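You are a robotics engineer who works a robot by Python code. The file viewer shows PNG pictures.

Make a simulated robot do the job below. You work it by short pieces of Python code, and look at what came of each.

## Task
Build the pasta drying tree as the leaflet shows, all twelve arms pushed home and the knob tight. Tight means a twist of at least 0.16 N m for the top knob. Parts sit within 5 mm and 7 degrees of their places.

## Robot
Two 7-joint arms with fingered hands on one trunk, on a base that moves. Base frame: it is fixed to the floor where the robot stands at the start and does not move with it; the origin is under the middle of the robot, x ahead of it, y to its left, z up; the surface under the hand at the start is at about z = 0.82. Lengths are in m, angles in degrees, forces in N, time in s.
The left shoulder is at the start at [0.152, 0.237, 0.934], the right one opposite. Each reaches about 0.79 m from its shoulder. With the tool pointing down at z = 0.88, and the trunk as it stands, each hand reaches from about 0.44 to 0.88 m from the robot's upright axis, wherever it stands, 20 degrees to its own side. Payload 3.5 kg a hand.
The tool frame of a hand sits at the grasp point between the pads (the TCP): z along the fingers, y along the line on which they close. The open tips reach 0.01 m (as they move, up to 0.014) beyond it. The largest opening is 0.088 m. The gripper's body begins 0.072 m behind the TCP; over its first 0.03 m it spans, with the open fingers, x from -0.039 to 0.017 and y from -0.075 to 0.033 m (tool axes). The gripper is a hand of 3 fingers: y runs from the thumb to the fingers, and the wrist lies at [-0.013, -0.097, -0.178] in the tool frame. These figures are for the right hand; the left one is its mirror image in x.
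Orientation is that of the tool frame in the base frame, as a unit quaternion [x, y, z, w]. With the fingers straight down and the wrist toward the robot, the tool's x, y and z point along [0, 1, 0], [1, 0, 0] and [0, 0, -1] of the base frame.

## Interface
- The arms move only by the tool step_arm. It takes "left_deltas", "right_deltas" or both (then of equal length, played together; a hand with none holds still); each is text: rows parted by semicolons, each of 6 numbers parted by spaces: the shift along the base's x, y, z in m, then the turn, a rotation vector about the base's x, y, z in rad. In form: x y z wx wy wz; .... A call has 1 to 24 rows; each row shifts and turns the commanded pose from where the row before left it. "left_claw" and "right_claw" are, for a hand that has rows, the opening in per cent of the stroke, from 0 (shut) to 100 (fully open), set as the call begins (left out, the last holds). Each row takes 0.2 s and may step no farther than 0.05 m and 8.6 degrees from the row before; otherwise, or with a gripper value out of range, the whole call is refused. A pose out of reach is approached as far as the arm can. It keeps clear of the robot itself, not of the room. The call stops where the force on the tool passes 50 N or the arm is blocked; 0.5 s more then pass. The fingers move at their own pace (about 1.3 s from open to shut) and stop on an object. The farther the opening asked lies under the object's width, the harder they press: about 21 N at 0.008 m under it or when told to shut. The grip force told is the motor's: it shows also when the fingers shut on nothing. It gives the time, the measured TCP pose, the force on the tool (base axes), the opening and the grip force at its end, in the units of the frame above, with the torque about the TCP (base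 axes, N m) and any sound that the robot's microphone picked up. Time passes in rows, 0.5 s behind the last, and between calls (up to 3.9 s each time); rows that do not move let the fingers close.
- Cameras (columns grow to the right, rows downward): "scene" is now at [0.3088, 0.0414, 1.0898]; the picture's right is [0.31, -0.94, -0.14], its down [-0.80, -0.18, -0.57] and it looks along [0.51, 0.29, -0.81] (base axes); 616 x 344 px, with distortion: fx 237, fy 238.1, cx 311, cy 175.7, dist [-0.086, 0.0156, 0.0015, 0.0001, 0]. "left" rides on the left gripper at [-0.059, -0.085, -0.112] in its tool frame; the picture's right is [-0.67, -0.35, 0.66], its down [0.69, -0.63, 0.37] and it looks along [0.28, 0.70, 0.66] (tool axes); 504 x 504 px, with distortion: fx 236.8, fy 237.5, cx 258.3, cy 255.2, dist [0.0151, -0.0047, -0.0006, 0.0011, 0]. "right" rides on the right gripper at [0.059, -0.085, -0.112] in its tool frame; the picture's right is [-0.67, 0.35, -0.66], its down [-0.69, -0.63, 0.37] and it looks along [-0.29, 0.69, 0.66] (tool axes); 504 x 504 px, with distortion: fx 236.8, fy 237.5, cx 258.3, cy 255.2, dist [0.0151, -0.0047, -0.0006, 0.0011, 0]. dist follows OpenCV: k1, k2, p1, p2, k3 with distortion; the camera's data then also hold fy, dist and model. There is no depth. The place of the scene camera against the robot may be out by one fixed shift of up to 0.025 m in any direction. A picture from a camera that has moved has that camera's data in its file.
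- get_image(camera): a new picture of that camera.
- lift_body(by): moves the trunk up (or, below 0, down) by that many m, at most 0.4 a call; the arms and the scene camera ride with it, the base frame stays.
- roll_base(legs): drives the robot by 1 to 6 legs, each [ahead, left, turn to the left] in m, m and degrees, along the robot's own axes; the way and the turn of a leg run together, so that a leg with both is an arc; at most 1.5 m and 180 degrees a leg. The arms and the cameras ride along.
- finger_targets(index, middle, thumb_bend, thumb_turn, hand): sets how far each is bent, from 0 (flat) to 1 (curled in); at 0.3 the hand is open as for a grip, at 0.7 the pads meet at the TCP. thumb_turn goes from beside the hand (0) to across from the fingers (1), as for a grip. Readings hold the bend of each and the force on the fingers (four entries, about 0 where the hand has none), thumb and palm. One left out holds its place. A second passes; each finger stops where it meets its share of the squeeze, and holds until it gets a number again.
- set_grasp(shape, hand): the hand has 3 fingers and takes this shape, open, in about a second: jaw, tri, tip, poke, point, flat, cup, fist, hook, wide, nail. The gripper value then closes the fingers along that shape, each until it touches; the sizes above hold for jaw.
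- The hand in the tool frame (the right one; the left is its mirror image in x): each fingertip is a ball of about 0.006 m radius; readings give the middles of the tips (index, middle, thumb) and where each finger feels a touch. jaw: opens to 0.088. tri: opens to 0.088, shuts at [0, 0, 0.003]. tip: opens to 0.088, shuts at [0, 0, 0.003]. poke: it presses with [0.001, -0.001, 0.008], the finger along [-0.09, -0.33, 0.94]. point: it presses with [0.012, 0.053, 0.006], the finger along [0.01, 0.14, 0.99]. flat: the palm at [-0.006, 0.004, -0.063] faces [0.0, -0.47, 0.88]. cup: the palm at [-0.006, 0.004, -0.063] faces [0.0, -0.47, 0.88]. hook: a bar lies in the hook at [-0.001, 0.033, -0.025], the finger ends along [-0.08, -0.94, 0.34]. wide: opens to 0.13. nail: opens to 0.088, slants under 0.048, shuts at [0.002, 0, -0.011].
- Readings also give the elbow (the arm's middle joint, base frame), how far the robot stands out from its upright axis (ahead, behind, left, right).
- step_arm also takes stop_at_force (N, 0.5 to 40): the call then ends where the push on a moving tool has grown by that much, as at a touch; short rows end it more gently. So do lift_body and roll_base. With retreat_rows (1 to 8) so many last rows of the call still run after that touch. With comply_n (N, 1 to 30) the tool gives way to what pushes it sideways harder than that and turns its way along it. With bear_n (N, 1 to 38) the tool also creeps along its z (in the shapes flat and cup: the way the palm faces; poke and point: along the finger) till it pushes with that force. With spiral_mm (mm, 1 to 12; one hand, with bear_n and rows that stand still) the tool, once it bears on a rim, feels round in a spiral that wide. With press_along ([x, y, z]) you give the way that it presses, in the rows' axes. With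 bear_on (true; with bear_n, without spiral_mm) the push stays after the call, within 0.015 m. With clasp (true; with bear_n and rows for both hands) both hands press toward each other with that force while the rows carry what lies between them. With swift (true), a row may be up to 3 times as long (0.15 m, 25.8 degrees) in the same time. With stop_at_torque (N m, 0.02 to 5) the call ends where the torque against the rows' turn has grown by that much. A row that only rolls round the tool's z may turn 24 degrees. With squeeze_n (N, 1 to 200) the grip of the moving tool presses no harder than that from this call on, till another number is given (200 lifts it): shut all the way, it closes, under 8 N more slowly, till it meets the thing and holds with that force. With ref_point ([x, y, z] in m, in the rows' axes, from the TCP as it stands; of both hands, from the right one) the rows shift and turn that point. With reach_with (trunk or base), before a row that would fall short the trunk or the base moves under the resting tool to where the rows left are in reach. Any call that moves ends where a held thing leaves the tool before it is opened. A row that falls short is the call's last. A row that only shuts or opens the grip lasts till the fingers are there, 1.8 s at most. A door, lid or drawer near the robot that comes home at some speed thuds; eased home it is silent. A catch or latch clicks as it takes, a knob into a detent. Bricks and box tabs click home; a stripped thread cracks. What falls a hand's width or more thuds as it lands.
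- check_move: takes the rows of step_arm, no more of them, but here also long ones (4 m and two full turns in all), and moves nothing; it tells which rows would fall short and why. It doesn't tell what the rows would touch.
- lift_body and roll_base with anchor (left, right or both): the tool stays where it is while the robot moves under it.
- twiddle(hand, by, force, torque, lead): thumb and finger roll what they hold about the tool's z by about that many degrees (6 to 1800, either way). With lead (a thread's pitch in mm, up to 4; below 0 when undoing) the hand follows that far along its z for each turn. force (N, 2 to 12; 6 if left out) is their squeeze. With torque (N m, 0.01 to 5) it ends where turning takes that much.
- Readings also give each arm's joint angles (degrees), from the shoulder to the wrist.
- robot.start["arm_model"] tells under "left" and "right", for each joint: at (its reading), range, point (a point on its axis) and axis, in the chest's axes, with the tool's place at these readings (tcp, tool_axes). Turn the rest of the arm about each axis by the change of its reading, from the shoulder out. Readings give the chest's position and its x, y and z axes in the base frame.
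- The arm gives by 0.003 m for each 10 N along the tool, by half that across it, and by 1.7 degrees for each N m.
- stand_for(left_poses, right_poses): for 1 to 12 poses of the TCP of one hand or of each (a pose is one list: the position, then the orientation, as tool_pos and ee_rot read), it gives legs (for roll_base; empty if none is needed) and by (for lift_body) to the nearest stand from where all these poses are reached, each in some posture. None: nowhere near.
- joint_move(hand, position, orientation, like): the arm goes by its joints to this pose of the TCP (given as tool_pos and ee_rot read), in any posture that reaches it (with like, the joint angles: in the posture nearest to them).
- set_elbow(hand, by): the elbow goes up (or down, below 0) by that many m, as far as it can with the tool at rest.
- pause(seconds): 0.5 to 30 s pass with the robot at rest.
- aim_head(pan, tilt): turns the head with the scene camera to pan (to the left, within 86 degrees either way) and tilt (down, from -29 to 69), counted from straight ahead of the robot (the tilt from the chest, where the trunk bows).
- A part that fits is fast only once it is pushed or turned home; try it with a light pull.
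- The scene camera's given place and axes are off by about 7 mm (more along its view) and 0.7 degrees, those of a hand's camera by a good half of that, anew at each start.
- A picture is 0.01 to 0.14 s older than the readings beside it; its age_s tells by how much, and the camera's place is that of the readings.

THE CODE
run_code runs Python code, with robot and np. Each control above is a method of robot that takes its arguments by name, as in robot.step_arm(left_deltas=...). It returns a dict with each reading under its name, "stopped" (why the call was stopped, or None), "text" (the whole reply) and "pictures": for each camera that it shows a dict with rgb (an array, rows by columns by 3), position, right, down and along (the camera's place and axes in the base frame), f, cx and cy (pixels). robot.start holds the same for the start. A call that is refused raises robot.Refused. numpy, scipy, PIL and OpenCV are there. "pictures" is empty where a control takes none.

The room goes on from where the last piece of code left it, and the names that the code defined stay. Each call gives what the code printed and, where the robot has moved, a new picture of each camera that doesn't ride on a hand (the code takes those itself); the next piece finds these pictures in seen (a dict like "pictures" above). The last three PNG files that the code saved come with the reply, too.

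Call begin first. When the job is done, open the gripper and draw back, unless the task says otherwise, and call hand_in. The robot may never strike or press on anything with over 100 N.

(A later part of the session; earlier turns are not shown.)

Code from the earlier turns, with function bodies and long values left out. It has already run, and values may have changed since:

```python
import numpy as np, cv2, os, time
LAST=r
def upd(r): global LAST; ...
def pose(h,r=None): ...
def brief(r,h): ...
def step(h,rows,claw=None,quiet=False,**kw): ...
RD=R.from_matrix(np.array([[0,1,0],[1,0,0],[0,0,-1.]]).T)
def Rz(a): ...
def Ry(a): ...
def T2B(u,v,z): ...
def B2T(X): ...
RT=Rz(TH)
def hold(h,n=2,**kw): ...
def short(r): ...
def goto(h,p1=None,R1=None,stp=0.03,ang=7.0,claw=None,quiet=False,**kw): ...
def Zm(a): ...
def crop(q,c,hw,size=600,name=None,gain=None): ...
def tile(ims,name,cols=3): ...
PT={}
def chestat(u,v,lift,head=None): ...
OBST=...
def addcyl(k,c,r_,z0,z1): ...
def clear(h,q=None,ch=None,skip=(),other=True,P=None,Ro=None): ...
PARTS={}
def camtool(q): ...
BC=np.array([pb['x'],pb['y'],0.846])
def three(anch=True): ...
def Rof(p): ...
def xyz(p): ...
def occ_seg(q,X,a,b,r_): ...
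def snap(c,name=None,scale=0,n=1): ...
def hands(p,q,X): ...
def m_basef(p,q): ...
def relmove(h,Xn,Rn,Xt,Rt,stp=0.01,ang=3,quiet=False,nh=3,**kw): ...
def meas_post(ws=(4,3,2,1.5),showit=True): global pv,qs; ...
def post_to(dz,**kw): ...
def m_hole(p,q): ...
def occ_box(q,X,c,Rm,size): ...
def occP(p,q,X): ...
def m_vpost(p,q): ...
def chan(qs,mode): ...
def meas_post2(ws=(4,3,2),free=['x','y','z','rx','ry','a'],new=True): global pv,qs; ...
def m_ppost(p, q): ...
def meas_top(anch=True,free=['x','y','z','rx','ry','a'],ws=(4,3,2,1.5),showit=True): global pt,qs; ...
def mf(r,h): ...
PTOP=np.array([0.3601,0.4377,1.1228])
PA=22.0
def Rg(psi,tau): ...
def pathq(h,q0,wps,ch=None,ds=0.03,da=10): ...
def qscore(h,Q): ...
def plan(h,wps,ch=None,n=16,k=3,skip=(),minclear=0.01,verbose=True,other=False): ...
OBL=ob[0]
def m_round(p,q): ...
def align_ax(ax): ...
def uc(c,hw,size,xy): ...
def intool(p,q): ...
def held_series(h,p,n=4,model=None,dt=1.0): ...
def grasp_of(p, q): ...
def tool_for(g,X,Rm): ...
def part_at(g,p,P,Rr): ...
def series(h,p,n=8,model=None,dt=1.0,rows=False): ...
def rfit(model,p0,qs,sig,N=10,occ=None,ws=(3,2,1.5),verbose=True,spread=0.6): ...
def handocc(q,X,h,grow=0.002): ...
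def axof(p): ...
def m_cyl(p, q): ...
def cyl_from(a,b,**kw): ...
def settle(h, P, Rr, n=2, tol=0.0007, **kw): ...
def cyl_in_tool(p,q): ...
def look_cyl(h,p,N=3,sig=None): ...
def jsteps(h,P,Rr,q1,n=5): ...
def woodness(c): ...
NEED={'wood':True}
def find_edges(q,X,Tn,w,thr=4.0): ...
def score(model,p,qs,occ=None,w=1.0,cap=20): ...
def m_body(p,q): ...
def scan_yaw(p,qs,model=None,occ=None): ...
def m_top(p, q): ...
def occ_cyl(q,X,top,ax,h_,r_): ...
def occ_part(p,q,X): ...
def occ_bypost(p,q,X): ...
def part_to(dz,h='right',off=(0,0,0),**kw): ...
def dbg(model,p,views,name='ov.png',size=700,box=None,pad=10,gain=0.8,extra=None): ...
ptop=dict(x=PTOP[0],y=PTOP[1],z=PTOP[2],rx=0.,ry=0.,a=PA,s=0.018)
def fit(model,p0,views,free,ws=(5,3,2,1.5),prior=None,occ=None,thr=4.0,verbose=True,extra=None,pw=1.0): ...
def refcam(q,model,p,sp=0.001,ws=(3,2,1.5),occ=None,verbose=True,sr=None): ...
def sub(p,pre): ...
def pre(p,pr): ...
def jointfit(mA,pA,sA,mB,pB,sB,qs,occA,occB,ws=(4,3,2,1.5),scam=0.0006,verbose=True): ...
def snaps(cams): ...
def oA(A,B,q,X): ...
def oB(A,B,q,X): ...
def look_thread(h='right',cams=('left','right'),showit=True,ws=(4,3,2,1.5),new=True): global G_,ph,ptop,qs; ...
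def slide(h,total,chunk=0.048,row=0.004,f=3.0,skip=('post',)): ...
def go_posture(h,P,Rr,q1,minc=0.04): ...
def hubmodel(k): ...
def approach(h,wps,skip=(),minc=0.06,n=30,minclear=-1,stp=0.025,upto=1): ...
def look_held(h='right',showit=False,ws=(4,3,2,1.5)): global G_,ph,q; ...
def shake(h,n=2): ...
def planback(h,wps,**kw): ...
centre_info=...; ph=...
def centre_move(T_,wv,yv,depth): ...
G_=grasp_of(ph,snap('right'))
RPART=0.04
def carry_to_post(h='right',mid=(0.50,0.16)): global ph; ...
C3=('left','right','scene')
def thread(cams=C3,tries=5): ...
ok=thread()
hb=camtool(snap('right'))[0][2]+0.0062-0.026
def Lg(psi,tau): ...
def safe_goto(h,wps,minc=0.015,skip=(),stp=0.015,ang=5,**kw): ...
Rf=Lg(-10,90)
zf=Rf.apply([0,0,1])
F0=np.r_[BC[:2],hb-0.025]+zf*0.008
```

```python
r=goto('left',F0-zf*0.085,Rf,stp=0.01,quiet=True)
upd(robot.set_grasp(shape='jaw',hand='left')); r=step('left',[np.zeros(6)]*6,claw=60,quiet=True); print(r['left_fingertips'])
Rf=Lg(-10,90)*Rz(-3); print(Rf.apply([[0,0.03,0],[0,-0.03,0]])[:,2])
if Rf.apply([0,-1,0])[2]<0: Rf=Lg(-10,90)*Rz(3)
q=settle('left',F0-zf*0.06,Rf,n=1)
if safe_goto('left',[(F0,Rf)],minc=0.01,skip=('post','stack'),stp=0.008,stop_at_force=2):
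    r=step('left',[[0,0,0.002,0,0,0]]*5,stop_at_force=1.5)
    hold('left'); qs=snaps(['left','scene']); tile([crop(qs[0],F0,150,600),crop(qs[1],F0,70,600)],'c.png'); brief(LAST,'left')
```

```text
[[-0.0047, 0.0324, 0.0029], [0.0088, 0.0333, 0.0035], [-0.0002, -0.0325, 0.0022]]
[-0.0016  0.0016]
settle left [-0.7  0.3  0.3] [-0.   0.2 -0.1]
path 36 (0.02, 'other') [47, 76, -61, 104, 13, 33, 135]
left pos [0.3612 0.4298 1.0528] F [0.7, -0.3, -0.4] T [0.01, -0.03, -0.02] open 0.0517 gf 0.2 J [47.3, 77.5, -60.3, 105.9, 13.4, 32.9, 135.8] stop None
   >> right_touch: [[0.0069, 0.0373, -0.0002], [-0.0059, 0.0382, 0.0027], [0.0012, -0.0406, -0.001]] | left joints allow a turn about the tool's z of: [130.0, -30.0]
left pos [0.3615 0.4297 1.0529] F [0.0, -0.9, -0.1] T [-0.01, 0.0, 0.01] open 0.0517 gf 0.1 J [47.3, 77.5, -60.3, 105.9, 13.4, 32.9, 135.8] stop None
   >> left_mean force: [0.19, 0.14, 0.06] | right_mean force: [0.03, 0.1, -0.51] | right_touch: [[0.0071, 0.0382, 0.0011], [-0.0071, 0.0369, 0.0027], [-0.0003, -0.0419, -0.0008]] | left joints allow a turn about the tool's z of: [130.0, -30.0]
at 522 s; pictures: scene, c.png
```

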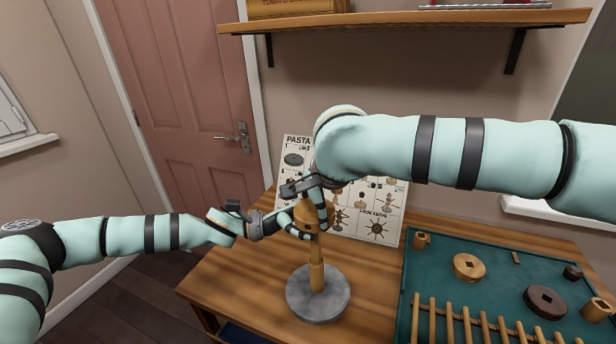

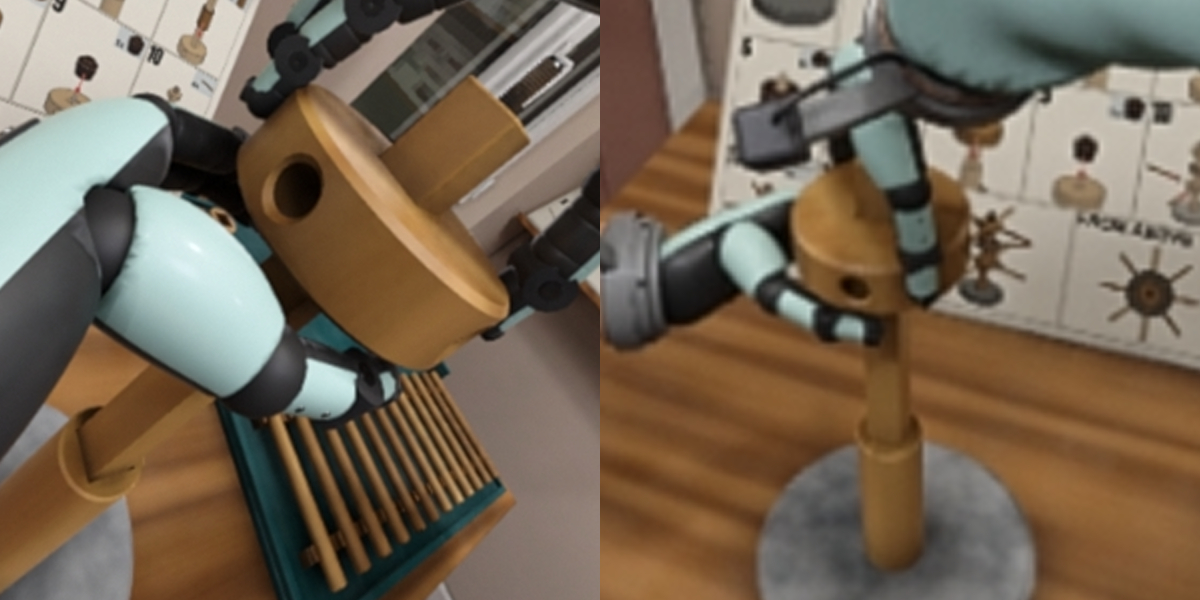

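```python
r=step('left',[[0,0,0.0015,0,0,0]]*2,stop_at_force=1.5,quiet=True)
r=step('right',[np.zeros(6)]*6,claw=100); print(mf(r,'left'),r.get('left_touch'))
r=goto('right',pose('right')[0]+[0,0,0.085],stp=0.012,stop_at_force=3)
r=goto('right',T2B(0.50,0.12,1.19),Rg(25,0),stp=0.02,quiet=True)
for i in range(3):
    r=step('left',[[0,0,-0.004,0,0,0]]*11+[np.zeros(6)]*2,quiet=True,stop_at_force=3); print(pose('left')[0],mf(r,'left'),r.get('left_touch'),r['stopped'],clear('left',r['left_joint angles'],skip=('post','stack')))
    if r['stopped']: break
qs=snaps(['left','scene']); c=BC+[0,0,0.11]; tile([crop(qs[0],c,150,600),crop(qs[1],c,70,600)],'c.png')
```

```text
right pos [0.3612 0.4386 1.0859] F [0.7, -0.2, -0.3] T [-0.02, 0.02, 0.03] open 0.0808 gf 0.0 J [112.6, 19.0, -81.3, 80.2, 96.7, -69.9, 72.1] stop None
   >> left_mean force: [-0.11, 0.03, -0.16] | left_touch: [[-0.0118, 0.0339, -0.0098], -, [-0.0074, -0.035, -0.0264]] | right_mean force: [-0.04, 0.03, 0.03] | right joints allow a turn about the tool's z of: [40.0, -80.0]
[-0.11  0.03 -0.16] [[-0.0118, 0.0339, -0.0098], None, [-0.0074, -0.035, -0.0264]]
right pos [0.3626 0.4375 1.1726] F [-0.1, 0.3, -0.6] T [0.02, 0.0, -0.01] open 0.0808 gf 0.1 J [119.4, 20.1, -75.7, 73.6, 108.6, -77.8, 66.6] stop None
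   >> left_touch: [-, -, [-0.0077, -0.037, -0.0261]] | right joints allow a turn about the tool's z of: [40.0, -70.0]
   T [0.4837 0.2982 1.1726] err mm [ 1.4 -1.1  1.7] deg [0. 0. 0.]
[0.3609 0.4293 1.0113] [-0.1  -0.21 -0.45] None None (0.122, 'base')
[0.3611 0.4292 0.9667] [ 0.48  0.05 -0.02] [None, None, [-0.0077, -0.036, -0.0238]] None (0.078, 'base')
[0.3606 0.4292 0.9325] [ 0.4  0.7 -1.6] None stopped in row 11 (left hand): the held thing left the tool; the commanded pose is now the measured one (0.044, 'base')
at 541 s; pictures: scene, c.png
```

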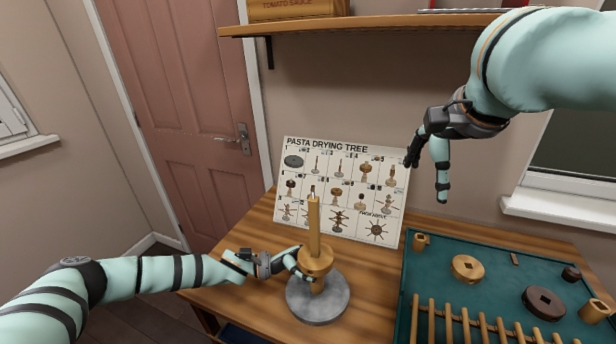

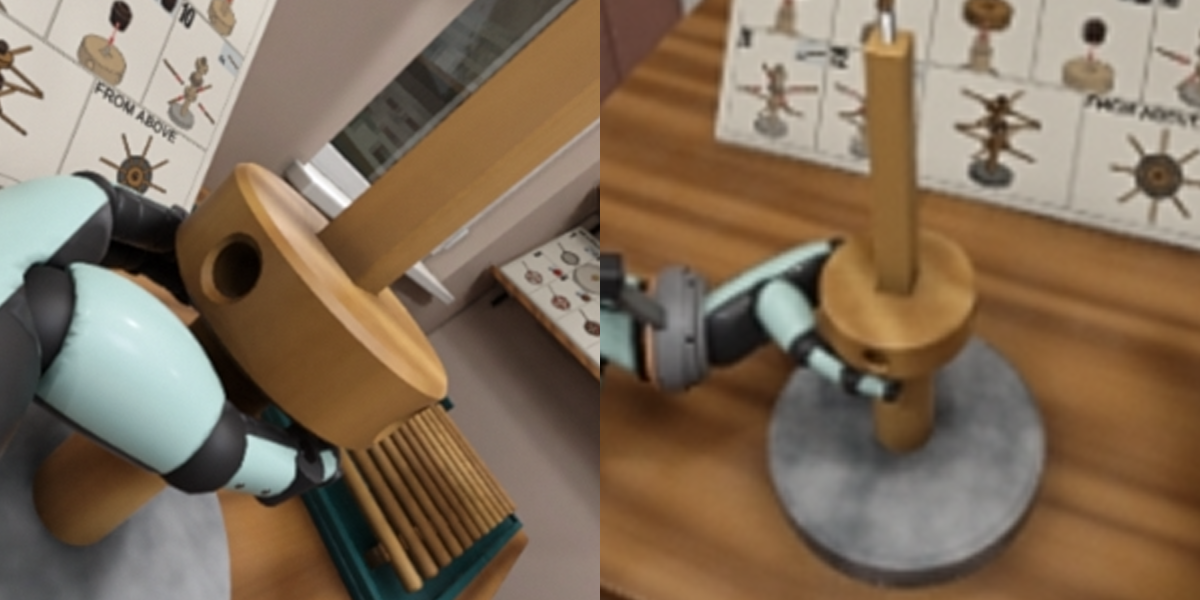

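```python
r=step('left',[[0,0,-0.003,0,0,0]]*2+[np.zeros(6)],claw=70,quiet=True)
r=goto('left',pose('left')[0]-zf*0.09+[0,0,0.002],stp=0.012,quiet=True,stop_at_force=3); hold('left')
qs=snaps(['left','scene'])
H1=dict(x=BC[0],y=BC[1],z=0.972,a=PA,rx=0.,ry=0.,r=0.04,h=0.026,s=0.0185,ch=0.0015)
H1=fit(m_body,H1,qs,['x','y','z','h','r','rx','ry'],ws=(3,2,1.5),occ=lambda p,q,X:hands(p,q,X)|occ_box(q,X,PTOP-[0,0,0.075],Zm(PA),[0.02,0.02,0.15]))
addcyl('h1',BC,0.041,0.946,0.973)
r=goto('left',pose('left')[0]+[0,0,0.1],stp=0.02,quiet=True)
print(safe_goto('left',[(OBL[1],OBL[2])],minc=0.03)); print(LAST['left_joint angles'])
def sleevemodel(k):
    p={a:b for a,b in PARTS[k].items() if not a.startswith('_')}; p.update(r=0.017,h=0.05,s=0.0185,ch=0.001,z=0.8767,rx=0.,ry=0.); return p
for k in ('sA','sB'):
    p=sleevemodel(k); rot=(PA-p['a']+45)%90-45; Pk=np.r_[xyz(p)[:2],0.865]; print(k,rot)
    for pl in (20,40):
        Rk=Rg(pl-rot,0)
        o=planback('right',[(Pk+[0,0,0.15],Rk),(Pk,Rk),(Pk+[0,0,0.12],Rk),(T2B(0.5,0.15,1.2),Rg(pl,0)),(PTOP+[0,0,0.07],Rg(pl,0)),(PTOP-[0,0,0.04],Rg(pl,0))],skip=(k,'table','post'),n=30,k=1,minclear=-1)
```

```text
{'x': 0.3581, 'y': 0.4379, 'z': 0.9728, 'h': 0.0249, 'r': 0.0396, 'rx': -0.8001, 'ry': 0.1456}
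   n,inl [(57, 41), (54, 39)] med [0.23, 0.31]
path 39 (0.065, 'h1') [34, 83, -38, 95, 1, 39, 78]
True
[33.6, 83.5, -37.8, 95.6, 1.3, 37.8, 78.6]
sA -2.8674419212836284
sB -19.193231559780408
    6 [81, 69, -80, 45, 152, -71, -36] -> [129, 14, -103, 77, 108, -61, 93] (0.044, 'hubD') jpath (0.115, 'shelf')
at 555 s; pictures: scene
```

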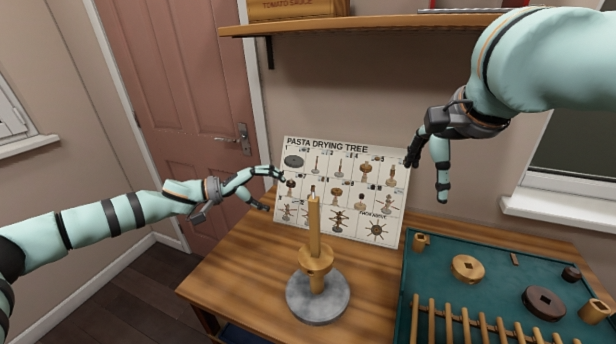

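```python
for k in ('sA','sB','hubD','hubB','knob'):
    Pk=np.r_[PT[k][:2],0.86]
    for u,v,lift in [(0,0.13,0.21),(0,0.13,0.1),(0,-0.05,0.21),(0,-0.05,0.1)]:
        row=[]
        for psi in (-40,-15,15,40):
            o=plan('right',[(Pk+[0,0,0.12],Rg(psi,0)),(Pk,Rg(psi,0))],chestat(u,v,lift),n=12,k=1,skip=(k,'table'),verbose=False,minclear=-1)
            row.append((round(o[0][0]),int(o[0][1][0][5]),o[0][2][0]) if o else None)
        print(k,v,lift,row)
```

```text
sA 0.13 0.21 [None, None, None, None]
sA 0.13 0.1 [(20, -100, 0.019), (37, -87, 0.012), (41, -75, 0.02), (33, -74, 0.002)]
sA -0.05 0.21 [None, None, None, None]
sA -0.05 0.1 [None, None, None, None]
sB 0.13 0.21 [(46, -66, 0.022), (45, -51, 0.013), (32, -55, 0.013), (0, 63, 0.021)]
sB 0.13 0.1 [(53, -86, 0.022), (53, -93, 0.013), (51, -86, 0.013), (42, 101, 0.021)]
sB -0.05 0.21 [(43, -82, 0.022), (53, -99, 0.013), (54, -79, 0.013), (45, -55, 0.021)]
sB -0.05 0.1 [(41, -99, 0.022), (53, -84, 0.013), (54, -92, 0.013), (51, -113, 0.021)]
hubD 0.13 0.21 [(54, -84, 0.023), (54, -59, 0.013), (48, -70, 0.013), (34, -61, 0.022)]
hubD 0.13 0.1 [(49, -94, 0.023), (53, -106, 0.013), (53, -96, 0.013), (49, -113, 0.023)]
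hubD -0.05 0.21 [(39, -87, 0.023), (49, -73, 0.013), (54, -57, 0.013), (49, -54, 0.023)]
hubD -0.05 0.1 [(31, -102, 0.023), (53, -103, 0.013), (53, -107, 0.013), (51, -76, 0.023)]
hubB 0.13 0.21 [(29, -82, 0.073), (39, -68, 0.063), (38, -55, 0.063), (24, 45, 0.066)]
hubB 0.13 0.1 [(43, -99, 0.073), (54, -85, 0.063), (54, -73, 0.063), (47, -76, 0.066)]
hubB -0.05 0.21 [None, (5, 75, 0.063), (19, -60, 0.063), (6, -58, 0.066)]
hubB -0.05 0.1 [(32, -104, 0.073), (47, -91, 0.063), (52, -77, 0.063), (48, -73, 0.066)]
knob 0.13 0.21 [None, None, None, None]
knob 0.13 0.1 [(28, -78, 0.045), (28, -72, 0.033), (5, -79, 0.034), None]
knob -0.05 0.21 [None, (1, 84, 0.032), None, None]
knob -0.05 0.1 [(41, -92, 0.045), (47, -79, 0.033), (42, -60, 0.034), (27, -81, 0.049)]
at 555 s; pictures: none, as the robot has not moved
```

```python
def pick_top(k,model,psi,depth,claw,hover=0.2,squeeze=10,like=None):
    global ph,G_,RPART
    ph=model(k); RPART=ph['r']; Rk=Rg(psi,0); Pk=np.r_[xyz(ph)[:2],ph['z']-depth+0.003]
    step('right',[np.zeros(6)]*2,claw=claw,quiet=True)
    if not approach('right',[(Pk+[0,0,hover],Rk),(Pk,Rk)],skip=(k,'table')): return False
    r=goto('right',Pk+[0,0,depth+0.025],Rk,stp=0.02,quiet=True); hold('right',3)
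    if r['bad']: return False
    q=settle('right',Pk+[0,0,depth+0.018],Rk,n=1)
    ph=fit(m_round,ph,[q],['x','y','z','a'],ws=(5,4,3,2,1.5),occ=hands,prior=dict(x=(ph['x'],.002),y=(ph['y'],.002),z=(ph['z'],.0007),a=(ph['a'],2))); dbg(m_round,ph,[q],size=500)
    T_,wv,yv=centre_info(ph,q); n_,i_=ph['_q'][0]
    if i_<0.7*n_ or n_<25: print('poor fit'); return False
    d=centre_move(T_,wv,yv,depth); print(d,LAST['right_opening'])
    if np.linalg.norm(d[:2])>0.006: return False
    r=step('right',[[d[0],d[1],0,0,0,0]]+[np.zeros(6)]+[[0,0,d[2]/7,0,0,0]]*7+[np.zeros(6)]*2,stop_at_force=3,quiet=True)
    if r['stopped'] or short(r): brief(r,'right'); return False
    G_=grasp_of(ph,snap('right')); T_,wv,yv=look_held()
    d=centre_move(T_,wv,yv,depth)
    if 0.0012<np.linalg.norm(d[:2])<0.004:
        step('right',[[d[0],d[1],0,0,0,0]]+[np.zeros(6)]*3,quiet=True); G_=grasp_of(ph,snap('right')); look_held()
    r=step('right',[np.zeros(6)]*6,claw=0,squeeze_n=squeeze,quiet=True); look_held()
    r=step('right',[[0,0,0.002,0,0,0]]*4+[np.zeros(6)]*2,quiet=True); look_held()
    ok=shake('right'); look_held(showit=True); return ok
upd(robot.aim_head(pan=-15,tilt=30))
ok=pick_top('sB',sleevemodel,-28,0.011,55); print(ok)
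```

```text
straight 48 (0.021, 'rack') | options [(48, [94, 77, -90, 76, 96, -70, 73], 0.149), (47, [57, 52, -8, 74, 69, -111, 68], 0.11), (47, [56, 43, 4, 74, 59, -117, 62], 0.086), (36, [105, 76, -107, 76, 100, -62, 72], 0.15)]
right [92.5, 77.0, -87.2, 76.3, 94.6, -70.6, 73.9]
settle right [-0.9  0.5 -0.3] [-0.  -0.  -0.1]
{'x': 0.6868, 'y': -0.1035, 'z': 0.8772, 'a': 41.031}
   n,inl [(66, 65)] med [0.17]
tips (w,y,over top) mm [[6.5, 31.0, 18.4], [-8.3, 30.6, 18.3], [-0.1, -30.7, 19.1]] tilt [ 0. -0.] [0.0, 0.0, 0.0, 0.1, 0.1, 0.0]
[ 0.0001  0.0005 -0.0297] 0.0482
[(54, 53)] [-0.2  0.1 41. ] tips (w,y,over top) mm [[7.2, 31.7, -12.4], [-7.6, 31.3, -12.6], [0.6, -30.0, -11.9]] tilt [0.3 0.1] [0.0, 0.0, 0.0, 0.1, 0.0, 0.0]
[(53, 52)] [-1.5  0.2 42.2] tips (w,y,over top) mm [[7.7, 20.1, -12.7], [-7.8, 18.8, -13.8], [0.1, -20.7, -12.6]] tilt [ 1.6 -0. ] [4.7, 3.3, 0.1, 0.1, 8.1, 0.0]
[(51, 49)] [-2.1  0.4 42.5] tips (w,y,over top) mm [[7.7, 20.0, -12.7], [-7.1, 18.8, -14.3], [0.1, -20.8, -12.7]] tilt [2.1 0. ] [5.2, 3.8, 0.0, 0.0, 8.8, 0.0]
[(55, 52)] [-0.8  0.5 42.7] tips (w,y,over top) mm [[7.5, 20.1, -13.0], [-7.3, 18.9, -14.2], [-0.1, -20.7, -13.0]] tilt [1.  0.3] [5.4, 3.5, 0.0, 0.0, 8.7, 0.1]
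[(51, 50)] [-0.7  0.7 43.1] tips (w,y,over top) mm [[7.5, 20.3, -13.5], [-6.8, 18.8, -14.0], [-1.1, -20.5, -12.9]] tilt [0.8 0.5] [5.7, 4.7, 0.0, 0.0, 9.4, 0.0]
[(51, 50)] [-0.7  0.7 43.3] tips (w,y,over top) mm [[7.5, 20.3, -13.5], [-6.8, 18.8, -14.0], [-1.0, -20.5, -12.9]] tilt [0.8 0.5] [5.7, 4.7, 0.0, 0.0, 9.4, 0.0]
True
at 584 s; pictures: scene, ov.png
```

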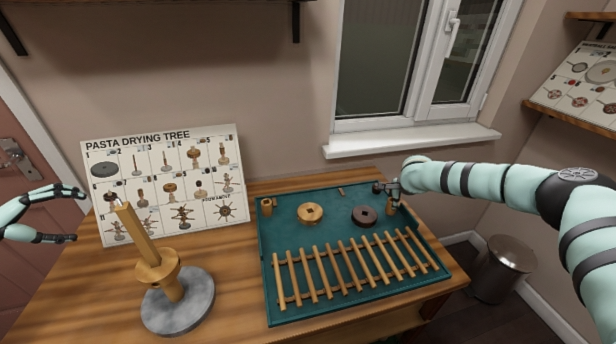

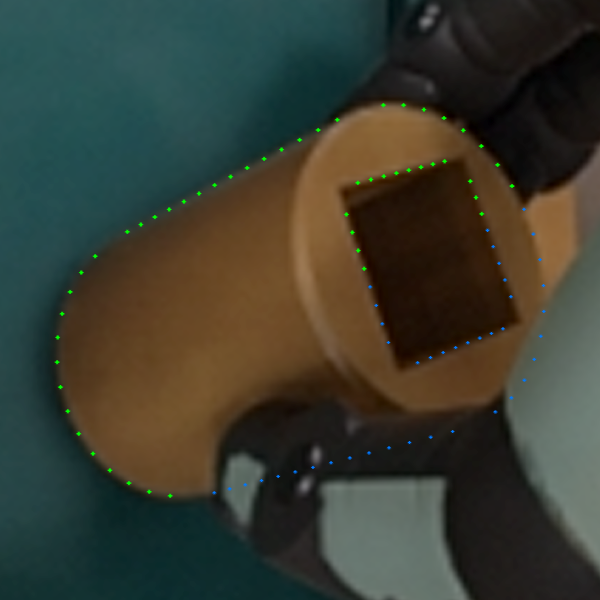

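```python
def psi_of(Rr):
    y=B2T(Rr.apply([0,1,0])); return np.degrees(np.arctan2(y[1],y[0]))
def carry_to_post(h='right',mid=(0.50,0.15),psi=38):
    global ph
    P,Rr=pose(h)
    r=goto(h,P+[0,0,0.09],stp=0.01,quiet=True)
    if r['bad']: return False
    hold(h); look_held(h)
    aT=PA+90*np.round((ph['a']+psi-psi_of(Rr)-PA)/90)
    A0=tool_for(G_,T2B(0.53,min(B2T(P)[1]+0.15,0.08),1.02),Zm((aT+ph['a'])/2))
    A=tool_for(G_,T2B(mid[0],mid[1],PTOP[2]+ph['h']+0.045),Zm(aT)); B=tool_for(G_,PTOP+[0,0,ph['h']+0.035],Zm(aT)); print('psi',psi_of(B[1]))
    Q=pathq(h,LAST[h+'_joint angles'],[pose(h),A0,A,B]); print(None if Q is None else (round(qscore(h,Q)),Q[-1].round()))
    if Q is None or qscore(h,Q)<8: return False
    for W_ in (A0,A):
        r=goto(h,*W_,stp=0.012,ang=3,quiet=True)
        if r['bad']: return False
        hold(h); look_held(h)
    r=goto(h,*tool_for(G_,PTOP+[0,0,ph['h']+0.035],Zm(aT)),stp=0.01,quiet=True); hold(h,3); print(LAST[h+'_joint angles'])
    return not r['bad']
OBST.pop('sB'); ptop['L']=0.13
if carry_to_post():
    upd(robot.aim_head(pan=22,tilt=25)); upd(robot.pause(seconds=0.5))
    e,da=look_thread(cams=C3)
    if np.linalg.norm(e[:2])<0.005 and abs(da)<5: print(thread())
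```

```text
[(49, 46)] [-0.2  0.6 43.5] tips (w,y,over top) mm [[7.5, 20.4, -13.6], [-6.8, 18.9, -14.0], [-1.0, -20.4, -13.0]] tilt [0.4 0.5] [5.5, 4.6, 0.1, 0.1, 9.4, 0.0]
psi 40.746936107275424
(43, array([123.,  20., -79.,  69., 115., -75.,  61.]))
[(56, 55)] [ 0.  -0.1 77.4] tips (w,y,over top) mm [[7.3, 20.4, -13.6], [-7.0, 18.9, -14.0], [0.0, -21.4, -11.9]] tilt [0.4 0.5] [5.5, 4.3, 0.0, 0.0, 9.1, 0.0]
[(50, 48)] [  0.8   1.  112.6] tips (w,y,over top) mm [[7.8, 19.5, -12.4], [-8.3, 19.1, -12.1], [-0.6, -19.9, -12.7]] tilt [-0.6  0.5] [5.7, 4.5, 0.0, 0.0, 8.9, 0.0]
[122.9, 20.6, -78.3, 70.8, 114.4, -76.1, 62.3]
  n,inl [(158, 134), (113, 96), (133, 117)] cams [[-0.2, -0.1, 0.0], [0.2, 0.5, 0.2], [0.2, -0.3, -0.1]]
post [-1.1 -0.5 -0.4] 21.2 mouth-post mm [ 3.91 -0.63 35.61] tilt -0.82 -2.12 yaw 1.03 grip [  0.9  -1.2 -10.9]
  n,inl [(151, 117), (102, 92), (132, 123)] cams [[-0.1, -0.1, -0.1], [0.2, 0.3, 0.3], [0.0, -0.2, -0.1]]
post [-1.1 -0.4 -0.2] 21.1 mouth-post mm [ 0.51 -0.41 18.16] tilt -0.18 -0.39 yaw 0.17 grip [  0.8  -1.1 -10.9]
  n,inl [(149, 120), (91, 81), (108, 99)] cams [[-0.1, -0.0, -0.1], [0.2, 0.3, 0.2], [0.1, -0.2, -0.1]]
post [-1.1 -0.4 -0. ] 21.1 mouth-post mm [-2.39  0.06  5.36] tilt 0.4 1.31 yaw 0.55 grip [  0.5  -1.  -10.8]
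  n,inl [(135, 95), (91, 84), (106, 97)] cams [[-0.0, 0.0, -0.0], [0.1, 0.2, 0.1], [-0.0, -0.2, -0.1]]
post [-1.  -0.3  0.1] 21.2 mouth-post mm [ 0.26 -0.19  0.89] tilt -0.32 0.33 yaw 0.03 grip [  0.3  -0.7 -10.3]
  n,inl [(138, 106), (91, 83), (104, 92)] cams [[-0.0, -0.0, -0.2], [0.1, 0.1, 0.2], [0.1, -0.1, 0.0]]
post [-1.1 -0.3 -0. ] 21.2 mouth-post mm [-0.16  0.75  2.52] tilt 0.08 0.21 yaw -0.19 grip [  0.4  -0.9 -10.7]
  n,inl [(137, 104), (89, 80), (103, 96)] cams [[-0.1, -0.0, -0.1], [0.1, 0.3, 0.1], [0.1, -0.3, -0.1]]
post [-0.9 -0.5  0.1] 21.1 mouth-post mm [-0.03  0.06  1.52] tilt 0.12 0.07 yaw 0.39 grip [  0.3  -0.7 -10.5]
right pos [0.3583 0.438  1.1558] F [-0.3, -0.5, 0.2] T [0.01, -0.01, 0.0] open 0.0271 gf 10.2 J [121.4, 21.1, -82.7, 76.4, 109.2, -70.0, 67.7] stop None
   >> right_touch: [[0.0054, 0.0163, 0.0037], [-0.0055, 0.0139, 0.0033], [0.0, -0.0174, 0.0024]] | right joints allow a turn about the tool's z of: [30.0, -70.0]
  n,inl [(101, 85), (86, 78), (95, 85)] cams [[-0.1, 0.0, -0.1], [0.1, 0.1, 0.1], [0.0, -0.1, -0.0]]
post [-0.9 -0.1 -0. ] 21.2 mouth-post mm [-0.15 -0.06 -8.5 ] tilt 0.09 0.08 yaw 0.16 grip [  0.2  -0.7 -10.4]
True
at 613 s; pictures: scene, ov.png
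```

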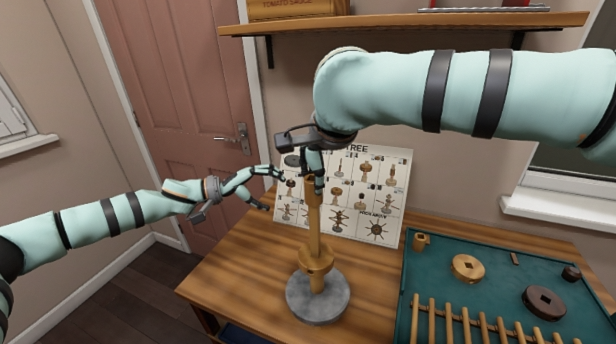

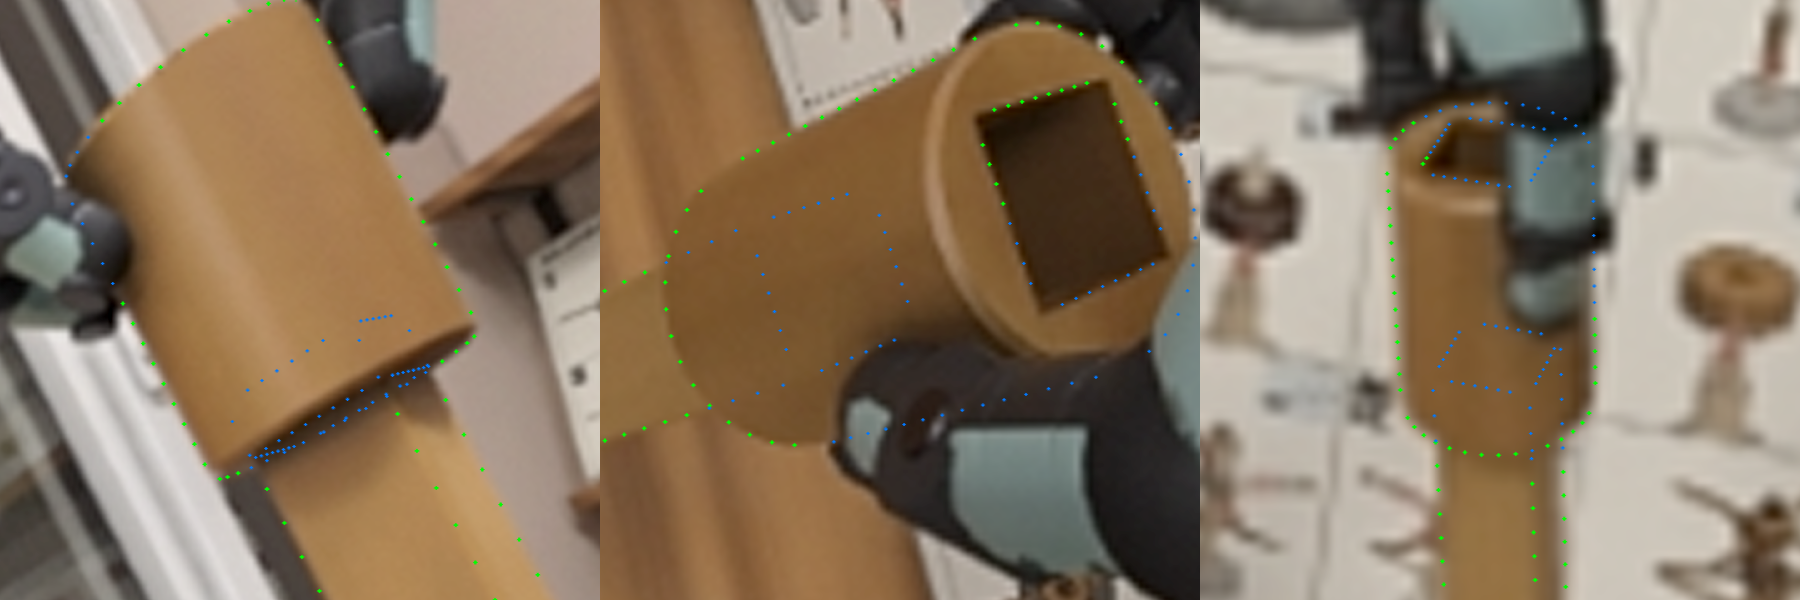

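```python
r=slide('right',pose('right')[0][2]-(PTOP[2]-0.036),row=0.003,f=2.5)
hold('right'); look_held(); sb=ph['z']-0.05; print('bottom',sb,xyz(ph))
Rf=Lg(-18,90); zf=Rf.apply([0,0,1]); F0=np.r_[xyz(ph)[:2],sb+0.014]-zf*0.003
if safe_goto('left',[(F0-zf*0.10,Rf)],minc=0.03):
    r=step('left',[np.zeros(6)]*4,claw=56,quiet=True)
    q=settle('left',F0-zf*0.045,Rf,n=1)
    if safe_goto('left',[(F0,Rf)],minc=-0.03,skip=('post','stack'),stp=0.006,stop_at_force=2):
        hold('left'); q=settle('left',F0,Rf,n=1,stop_at_force=2)
        qs=snaps(['left','right','scene']); tile([crop(a,F0,hw,500) for a,hw in zip(qs,(90,90,40))],'c.png'); brief(LAST,'left')
```

```text
z 1.1064 xy [0.3588 0.4377] F [-0.31 -0.29 -0.15] 0.0271 (0.062, 'other') [118, 20, -85, 80, 102, -66, 71]
  z 1.0851 xy [0.3585 0.4365] F [ 0.41  0.03 -0.49] 0.0271 (0.062, 'other') [116, 20, -87, 81, 99, -64, 73]
[(43, 34)] [ -0.4  -0.5 113. ] tips (w,y,over top) mm [[7.9, 19.3, -11.9], [-8.2, 18.9, -12.0], [-0.5, -20.1, -12.5]] tilt [0.9 0.7] [5.7, 4.2, 0.0, 0.0, 9.0, 0.1]
bottom 1.044312680952421 [0.3568 0.4368 1.0943]
path 37 (0.053, 'other') [55, 75, -68, 76, -7, 72, 135]
settle left [0.1 0.7 0.1] [ 0.2 -0.3 -0. ]
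path 35 (0.007, 'other') [52, 75, -64, 96, 2, 48, 137]
settle left [ 0.4 -0.1 -0. ] [-0.1  0.  -0. ]
left pos [0.3553 0.4403 1.0602] F [-1.0, -0.1, 0.0] T [0.01, 0.0, -0.01] open 0.0488 gf 0.0 J [51.5, 76.2, -63.8, 98.4, 3.1, 47.4, 136.6] stop None
   >> left_mean force: [0.11, 0.13, 0.06] | right_mean force: [0.19, 0.22, -0.07] | right_touch: [[0.0055, 0.0158, 0.0034], [-0.0056, 0.0147, 0.0032], [0.0004, -0.0178, 0.0018]] | left joints allow a turn about the tool's z of: [110.0, -30.0]
at 630 s; pictures: scene, c.png
```

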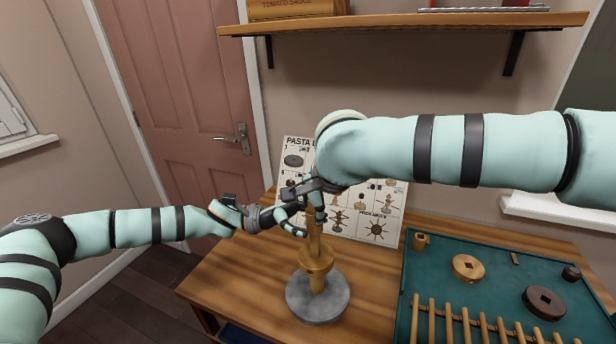

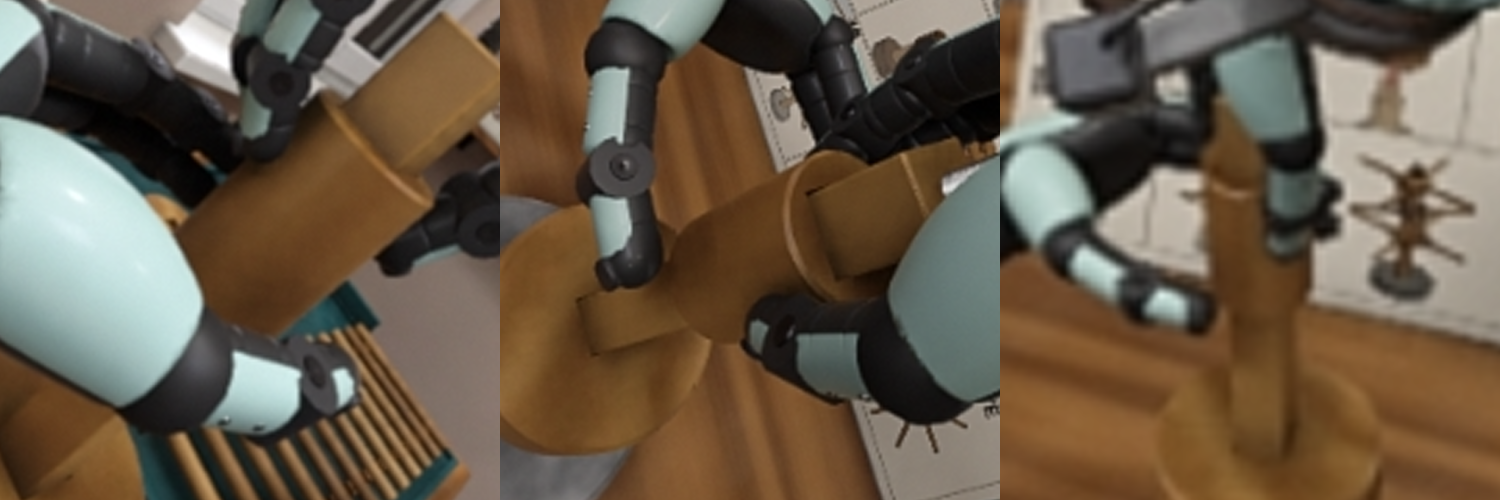

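```python
r=step('left',[np.zeros(6)]*7,claw=0,squeeze_n=5); print(r['left_finger forces'])
if r['left_opening']>0.02 and r['left_finger forces'][4]>1.5:
    r=step('right',[np.zeros(6)]*4,claw=50,quiet=True)
    r=goto('right',pose('right')[0]+[0,0,0.085],stp=0.012,stop_at_force=3,quiet=True)
    r=goto('right',T2B(0.50,0.12,1.19),Rg(25,0),stp=0.02,quiet=True)
    r=slide('left',0.08,row=0.003,f=2,skip=('post','stack','h1'))
    qs=snaps(['left','scene']); c=BC+[0,0,0.15]; tile([crop(qs[0],c,130,600),crop(qs[1],c,50,600)],'c.png')
```

```text
left pos [0.3558 0.4402 1.0602] F [2.3, -1.0, -1.3] T [-0.01, 0.02, -0.04] open 0.0288 gf 5.1 J [51.5, 76.1, -63.8, 98.3, 3.1, 47.3, 136.6] stop None
   >> left_mean force: [1.57, -0.33, 0.04] | left_touch: [[-0.0049, 0.0169, 0.003], [0.0092, 0.017, 0.0018], [0.0, -0.0173, 0.0021]] | right_mean force: [-1.46, 0.26, -0.22] | right_touch: [[0.0054, 0.0163, 0.0035], [-0.0062, 0.0157, 0.0028], [0.0005, -0.0173, 0.002]] | left joints allow a turn about the tool's z of: [110.0, -30.0]
[4.2, 2.2, 0.0, 0.0, 3.8, 0.0]
  z 1.0125 xy [0.3574 0.4387] F [ 0.37 -0.22 -0.37] 0.0283 (0.12, 'base') [48, 71, -65, 93, 1, 51, 131]
  z 0.9878 xy [0.3573 0.4402] F [0.  0.6 1.9] 0.0283 (0.097, 'base') [46, 68, -65, 90, 0, 53, 129]
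left pos [0.3573 0.4402 0.9878] F [0.0, 0.6, 1.9] T [-0.03, -0.06, 0.0] open 0.0283 gf 4.6 J [46.4, 68.5, -65.3, 89.5, 0.0, 52.6, 128.6] stop stopped in row 10 (left hand): the force on the tool changed by as much as was asked; the commanded pose now lies on the row's line, as far along as the tool got
   >> left_touch: [[-0.0051, 0.0158, 0.0034], [0.0089, 0.0167, 0.0029], [-0.0007, -0.0171, 0.0022]] | left joints allow a turn about the tool's z of: [80.0, -40.0] | stopped in row 10 (left hand): the force on the tool changed by as much as was asked; the commanded pose now lies on the row's line, as far along as the tool got
at 647 s; pictures: scene, c.png
```

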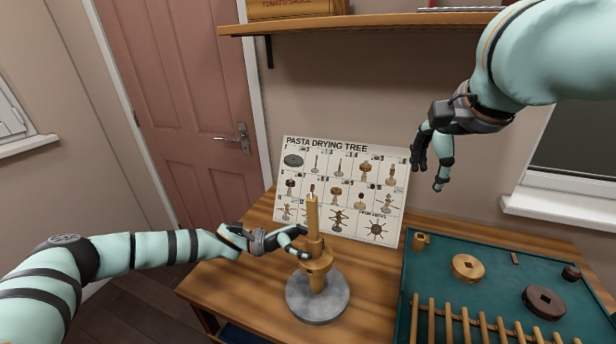

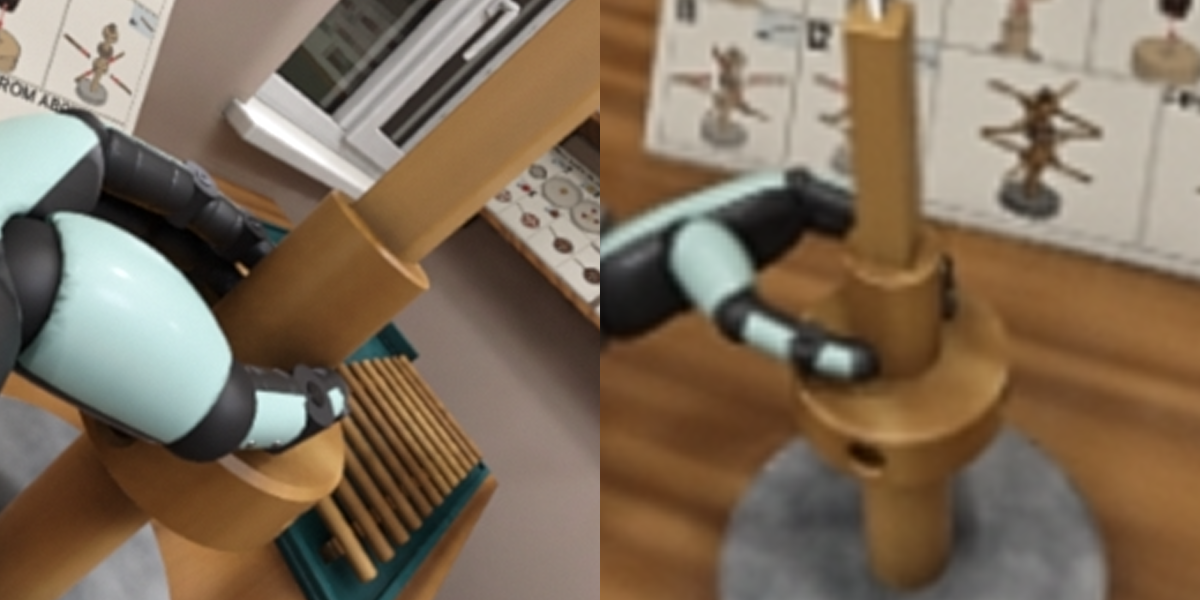

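```python
r=step('left',[[0,0,0.001,0,0,0]]+[np.zeros(6)]*4,claw=56,quiet=True)
r=goto('left',pose('left')[0]-zf*0.08+[0,0,0.02],stp=0.012,quiet=True,stop_at_force=3)
addcyl('stack',BC,0.018,0.84,1.023)
r=goto('left',pose('left')[0]+[0,0,0.05],stp=0.02,quiet=True)
print(safe_goto('left',[(OBL[1],OBL[2])],minc=0.03))
upd(robot.aim_head(pan=-15,tilt=30))
NEED['wood']=False
ok=pick_top('hubD',hubmodel,-14,0.007,100); print(ok)
```

```text
path 36 (0.066, 'post') [34, 83, -38, 95, 1, 38, 78]
True
straight 47 (0.011, 'rack') | options [(53, [61, 60, -32, 84, 81, -98, 70], 0.156), (49, [98, 73, -94, 85, 94, -63, 72], 0.156), (47, [54, 40, -4, 83, 67, -117, 63], 0.132), (33, [62, 10, 32, 84, 31, -124, 35], 0.04)]
right [98.5, 74.6, -94.7, 86.8, 93.3, -63.6, 72.9]
settle right [-0.2 -1.2  0.4] [ 0.  -0.1 -0.1]
{'x': 0.6569, 'y': -0.0143, 'z': 0.8529, 'a': 77.2631}
   n,inl [(67, 67)] med [0.16]
tips (w,y,over top) mm [[8.5, 50.8, 18.9], [-7.7, 50.4, 17.6], [1.0, -49.4, 18.9]] tilt [-0.  -0.1] [0.1, 0.0, 0.1, 0.1, 0.0, 0.0]
[-0.0005 -0.0007 -0.0256] 0.0879
[(56, 56)] [ 0.   0.4 77.5] tips (w,y,over top) mm [[6.4, 51.7, -6.2], [-9.8, 51.4, -7.5], [-1.6, -48.4, -5.6]] tilt [-0.2  0.2] [0.0, 0.0, 0.1, 0.0, 0.1, 0.1]
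[(54, 53)] [ 0.   0.3 77.5] tips (w,y,over top) mm [[8.2, 49.9, -5.9], [-8.0, 49.6, -7.2], [0.2, -50.2, -5.1]] tilt [-0.1  0.2] [0.0, 0.0, 0.0, 0.0, 0.0, 0.0]
[(48, 48)] [-0.1  0.1 77.2] tips (w,y,over top) mm [[7.6, 42.6, -8.1], [-7.2, 42.6, -7.9], [0.9, -43.4, -7.9]] tilt [ 0.1 -0. ] [6.4, 4.0, 0.0, 0.0, 10.8, 0.0]
[(50, 50)] [ 0.6  0.1 76.8] tips (w,y,over top) mm [[7.4, 42.7, -8.2], [-7.4, 42.7, -7.8], [0.7, -43.3, -7.8]] tilt [-0.8 -0.1] [6.3, 4.4, 0.0, 0.0, 10.8, 0.1]
[(50, 50)] [ 0.5  0.2 76.5] tips (w,y,over top) mm [[7.4, 42.7, -8.0], [-7.4, 43.1, -6.9], [0.4, -43.6, -6.3]] tilt [-0.6  0. ] [6.4, 4.2, 0.1, 0.1, 10.4, 0.0]
[(48, 48)] [ 2.   0.3 76.7] tips (w,y,over top) mm [[7.4, 44.2, -8.0], [-5.7, 42.4, -8.0], [0.2, -43.7, -7.3]] tilt [-2.  0.] [6.7, 4.2, 0.0, 0.0, 10.6, 0.1]
[(48, 48)] [ 2.1  0.4 76.8] tips (w,y,over top) mm [[7.4, 44.1, -7.9], [-5.7, 42.3, -7.8], [0.2, -43.8, -7.3]] tilt [-2.2  0.1] [6.7, 4.2, 0.0, 0.0, 10.6, 0.1]
True
at 683 s; pictures: scene, ov.png
```

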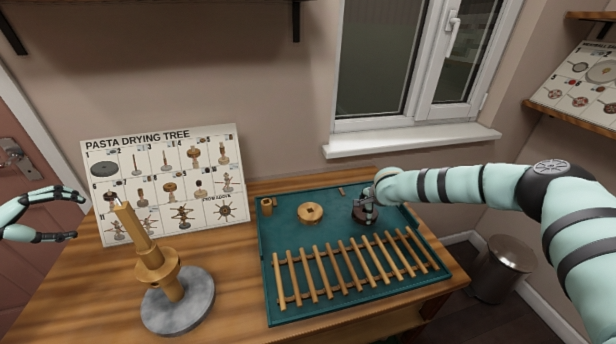

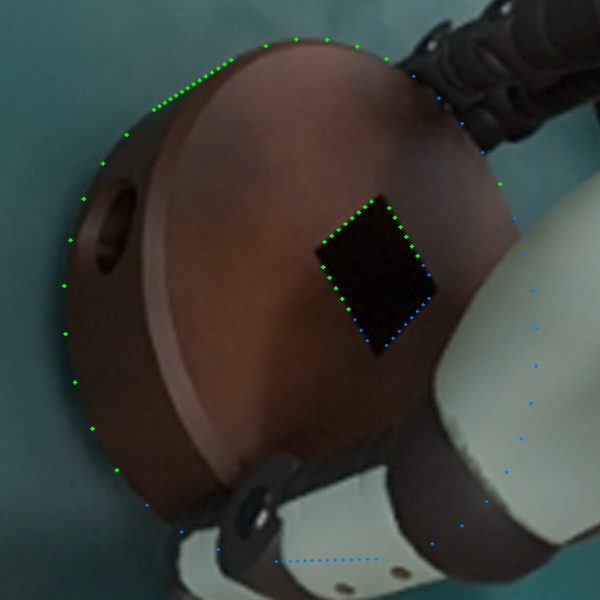

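```python
OBST.pop('hubD'); ptop['L']=0.095; PTOP=np.array([0.3596,0.4375,1.1228]); PA=21.5
if carry_to_post(psi=20):
    upd(robot.aim_head(pan=22,tilt=25)); upd(robot.pause(seconds=0.5))
    e,da=look_thread(cams=C3)
```

```text
[(50, 48)] [ 0.5 -0.2 76.8] tips (w,y,over top) mm [[8.3, 43.9, -7.6], [-7.6, 41.1, -8.6], [0.2, -43.9, -6.9]] tilt [-0.5 -0.3] [6.3, 4.1, 0.1, 0.1, 10.3, 0.0]
psi 20.857261190924692
(40, array([128.,  17., -86.,  70., 114., -81.,  87.]))
[(49, 45)] [-0.2  0.2 94. ] tips (w,y,over top) mm [[8.2, 43.8, -7.0], [-7.7, 41.0, -8.0], [0.2, -44.0, -7.1]] tilt [-0.7  0.2] [6.2, 4.0, 0.0, 0.1, 10.1, 0.0]
[(50, 48)] [  0.6   1.  111.2] tips (w,y,over top) mm [[7.6, 43.6, -7.0], [-6.4, 42.8, -8.1], [0.8, -43.5, -5.7]] tilt [-1.4  0. ] [6.9, 4.3, 0.0, 0.0, 10.4, 0.1]
[128.0, 16.9, -85.1, 71.0, 113.5, -82.2, 87.8]
  n,inl [(165, 134), (76, 72), (144, 128)] cams [[0.0, 0.1, 0.0], [-0.0, 0.2, 0.0], [0.2, -0.3, -0.0]]
post [-1.   0.4 -0.1] 20.8 mouth-post mm [ 2.21  1.39 37.42] tilt 0.71 0.85 yaw 0.54 grip [-0.5  1.6 -4.6]
at 703 s; pictures: scene, ov.png
```

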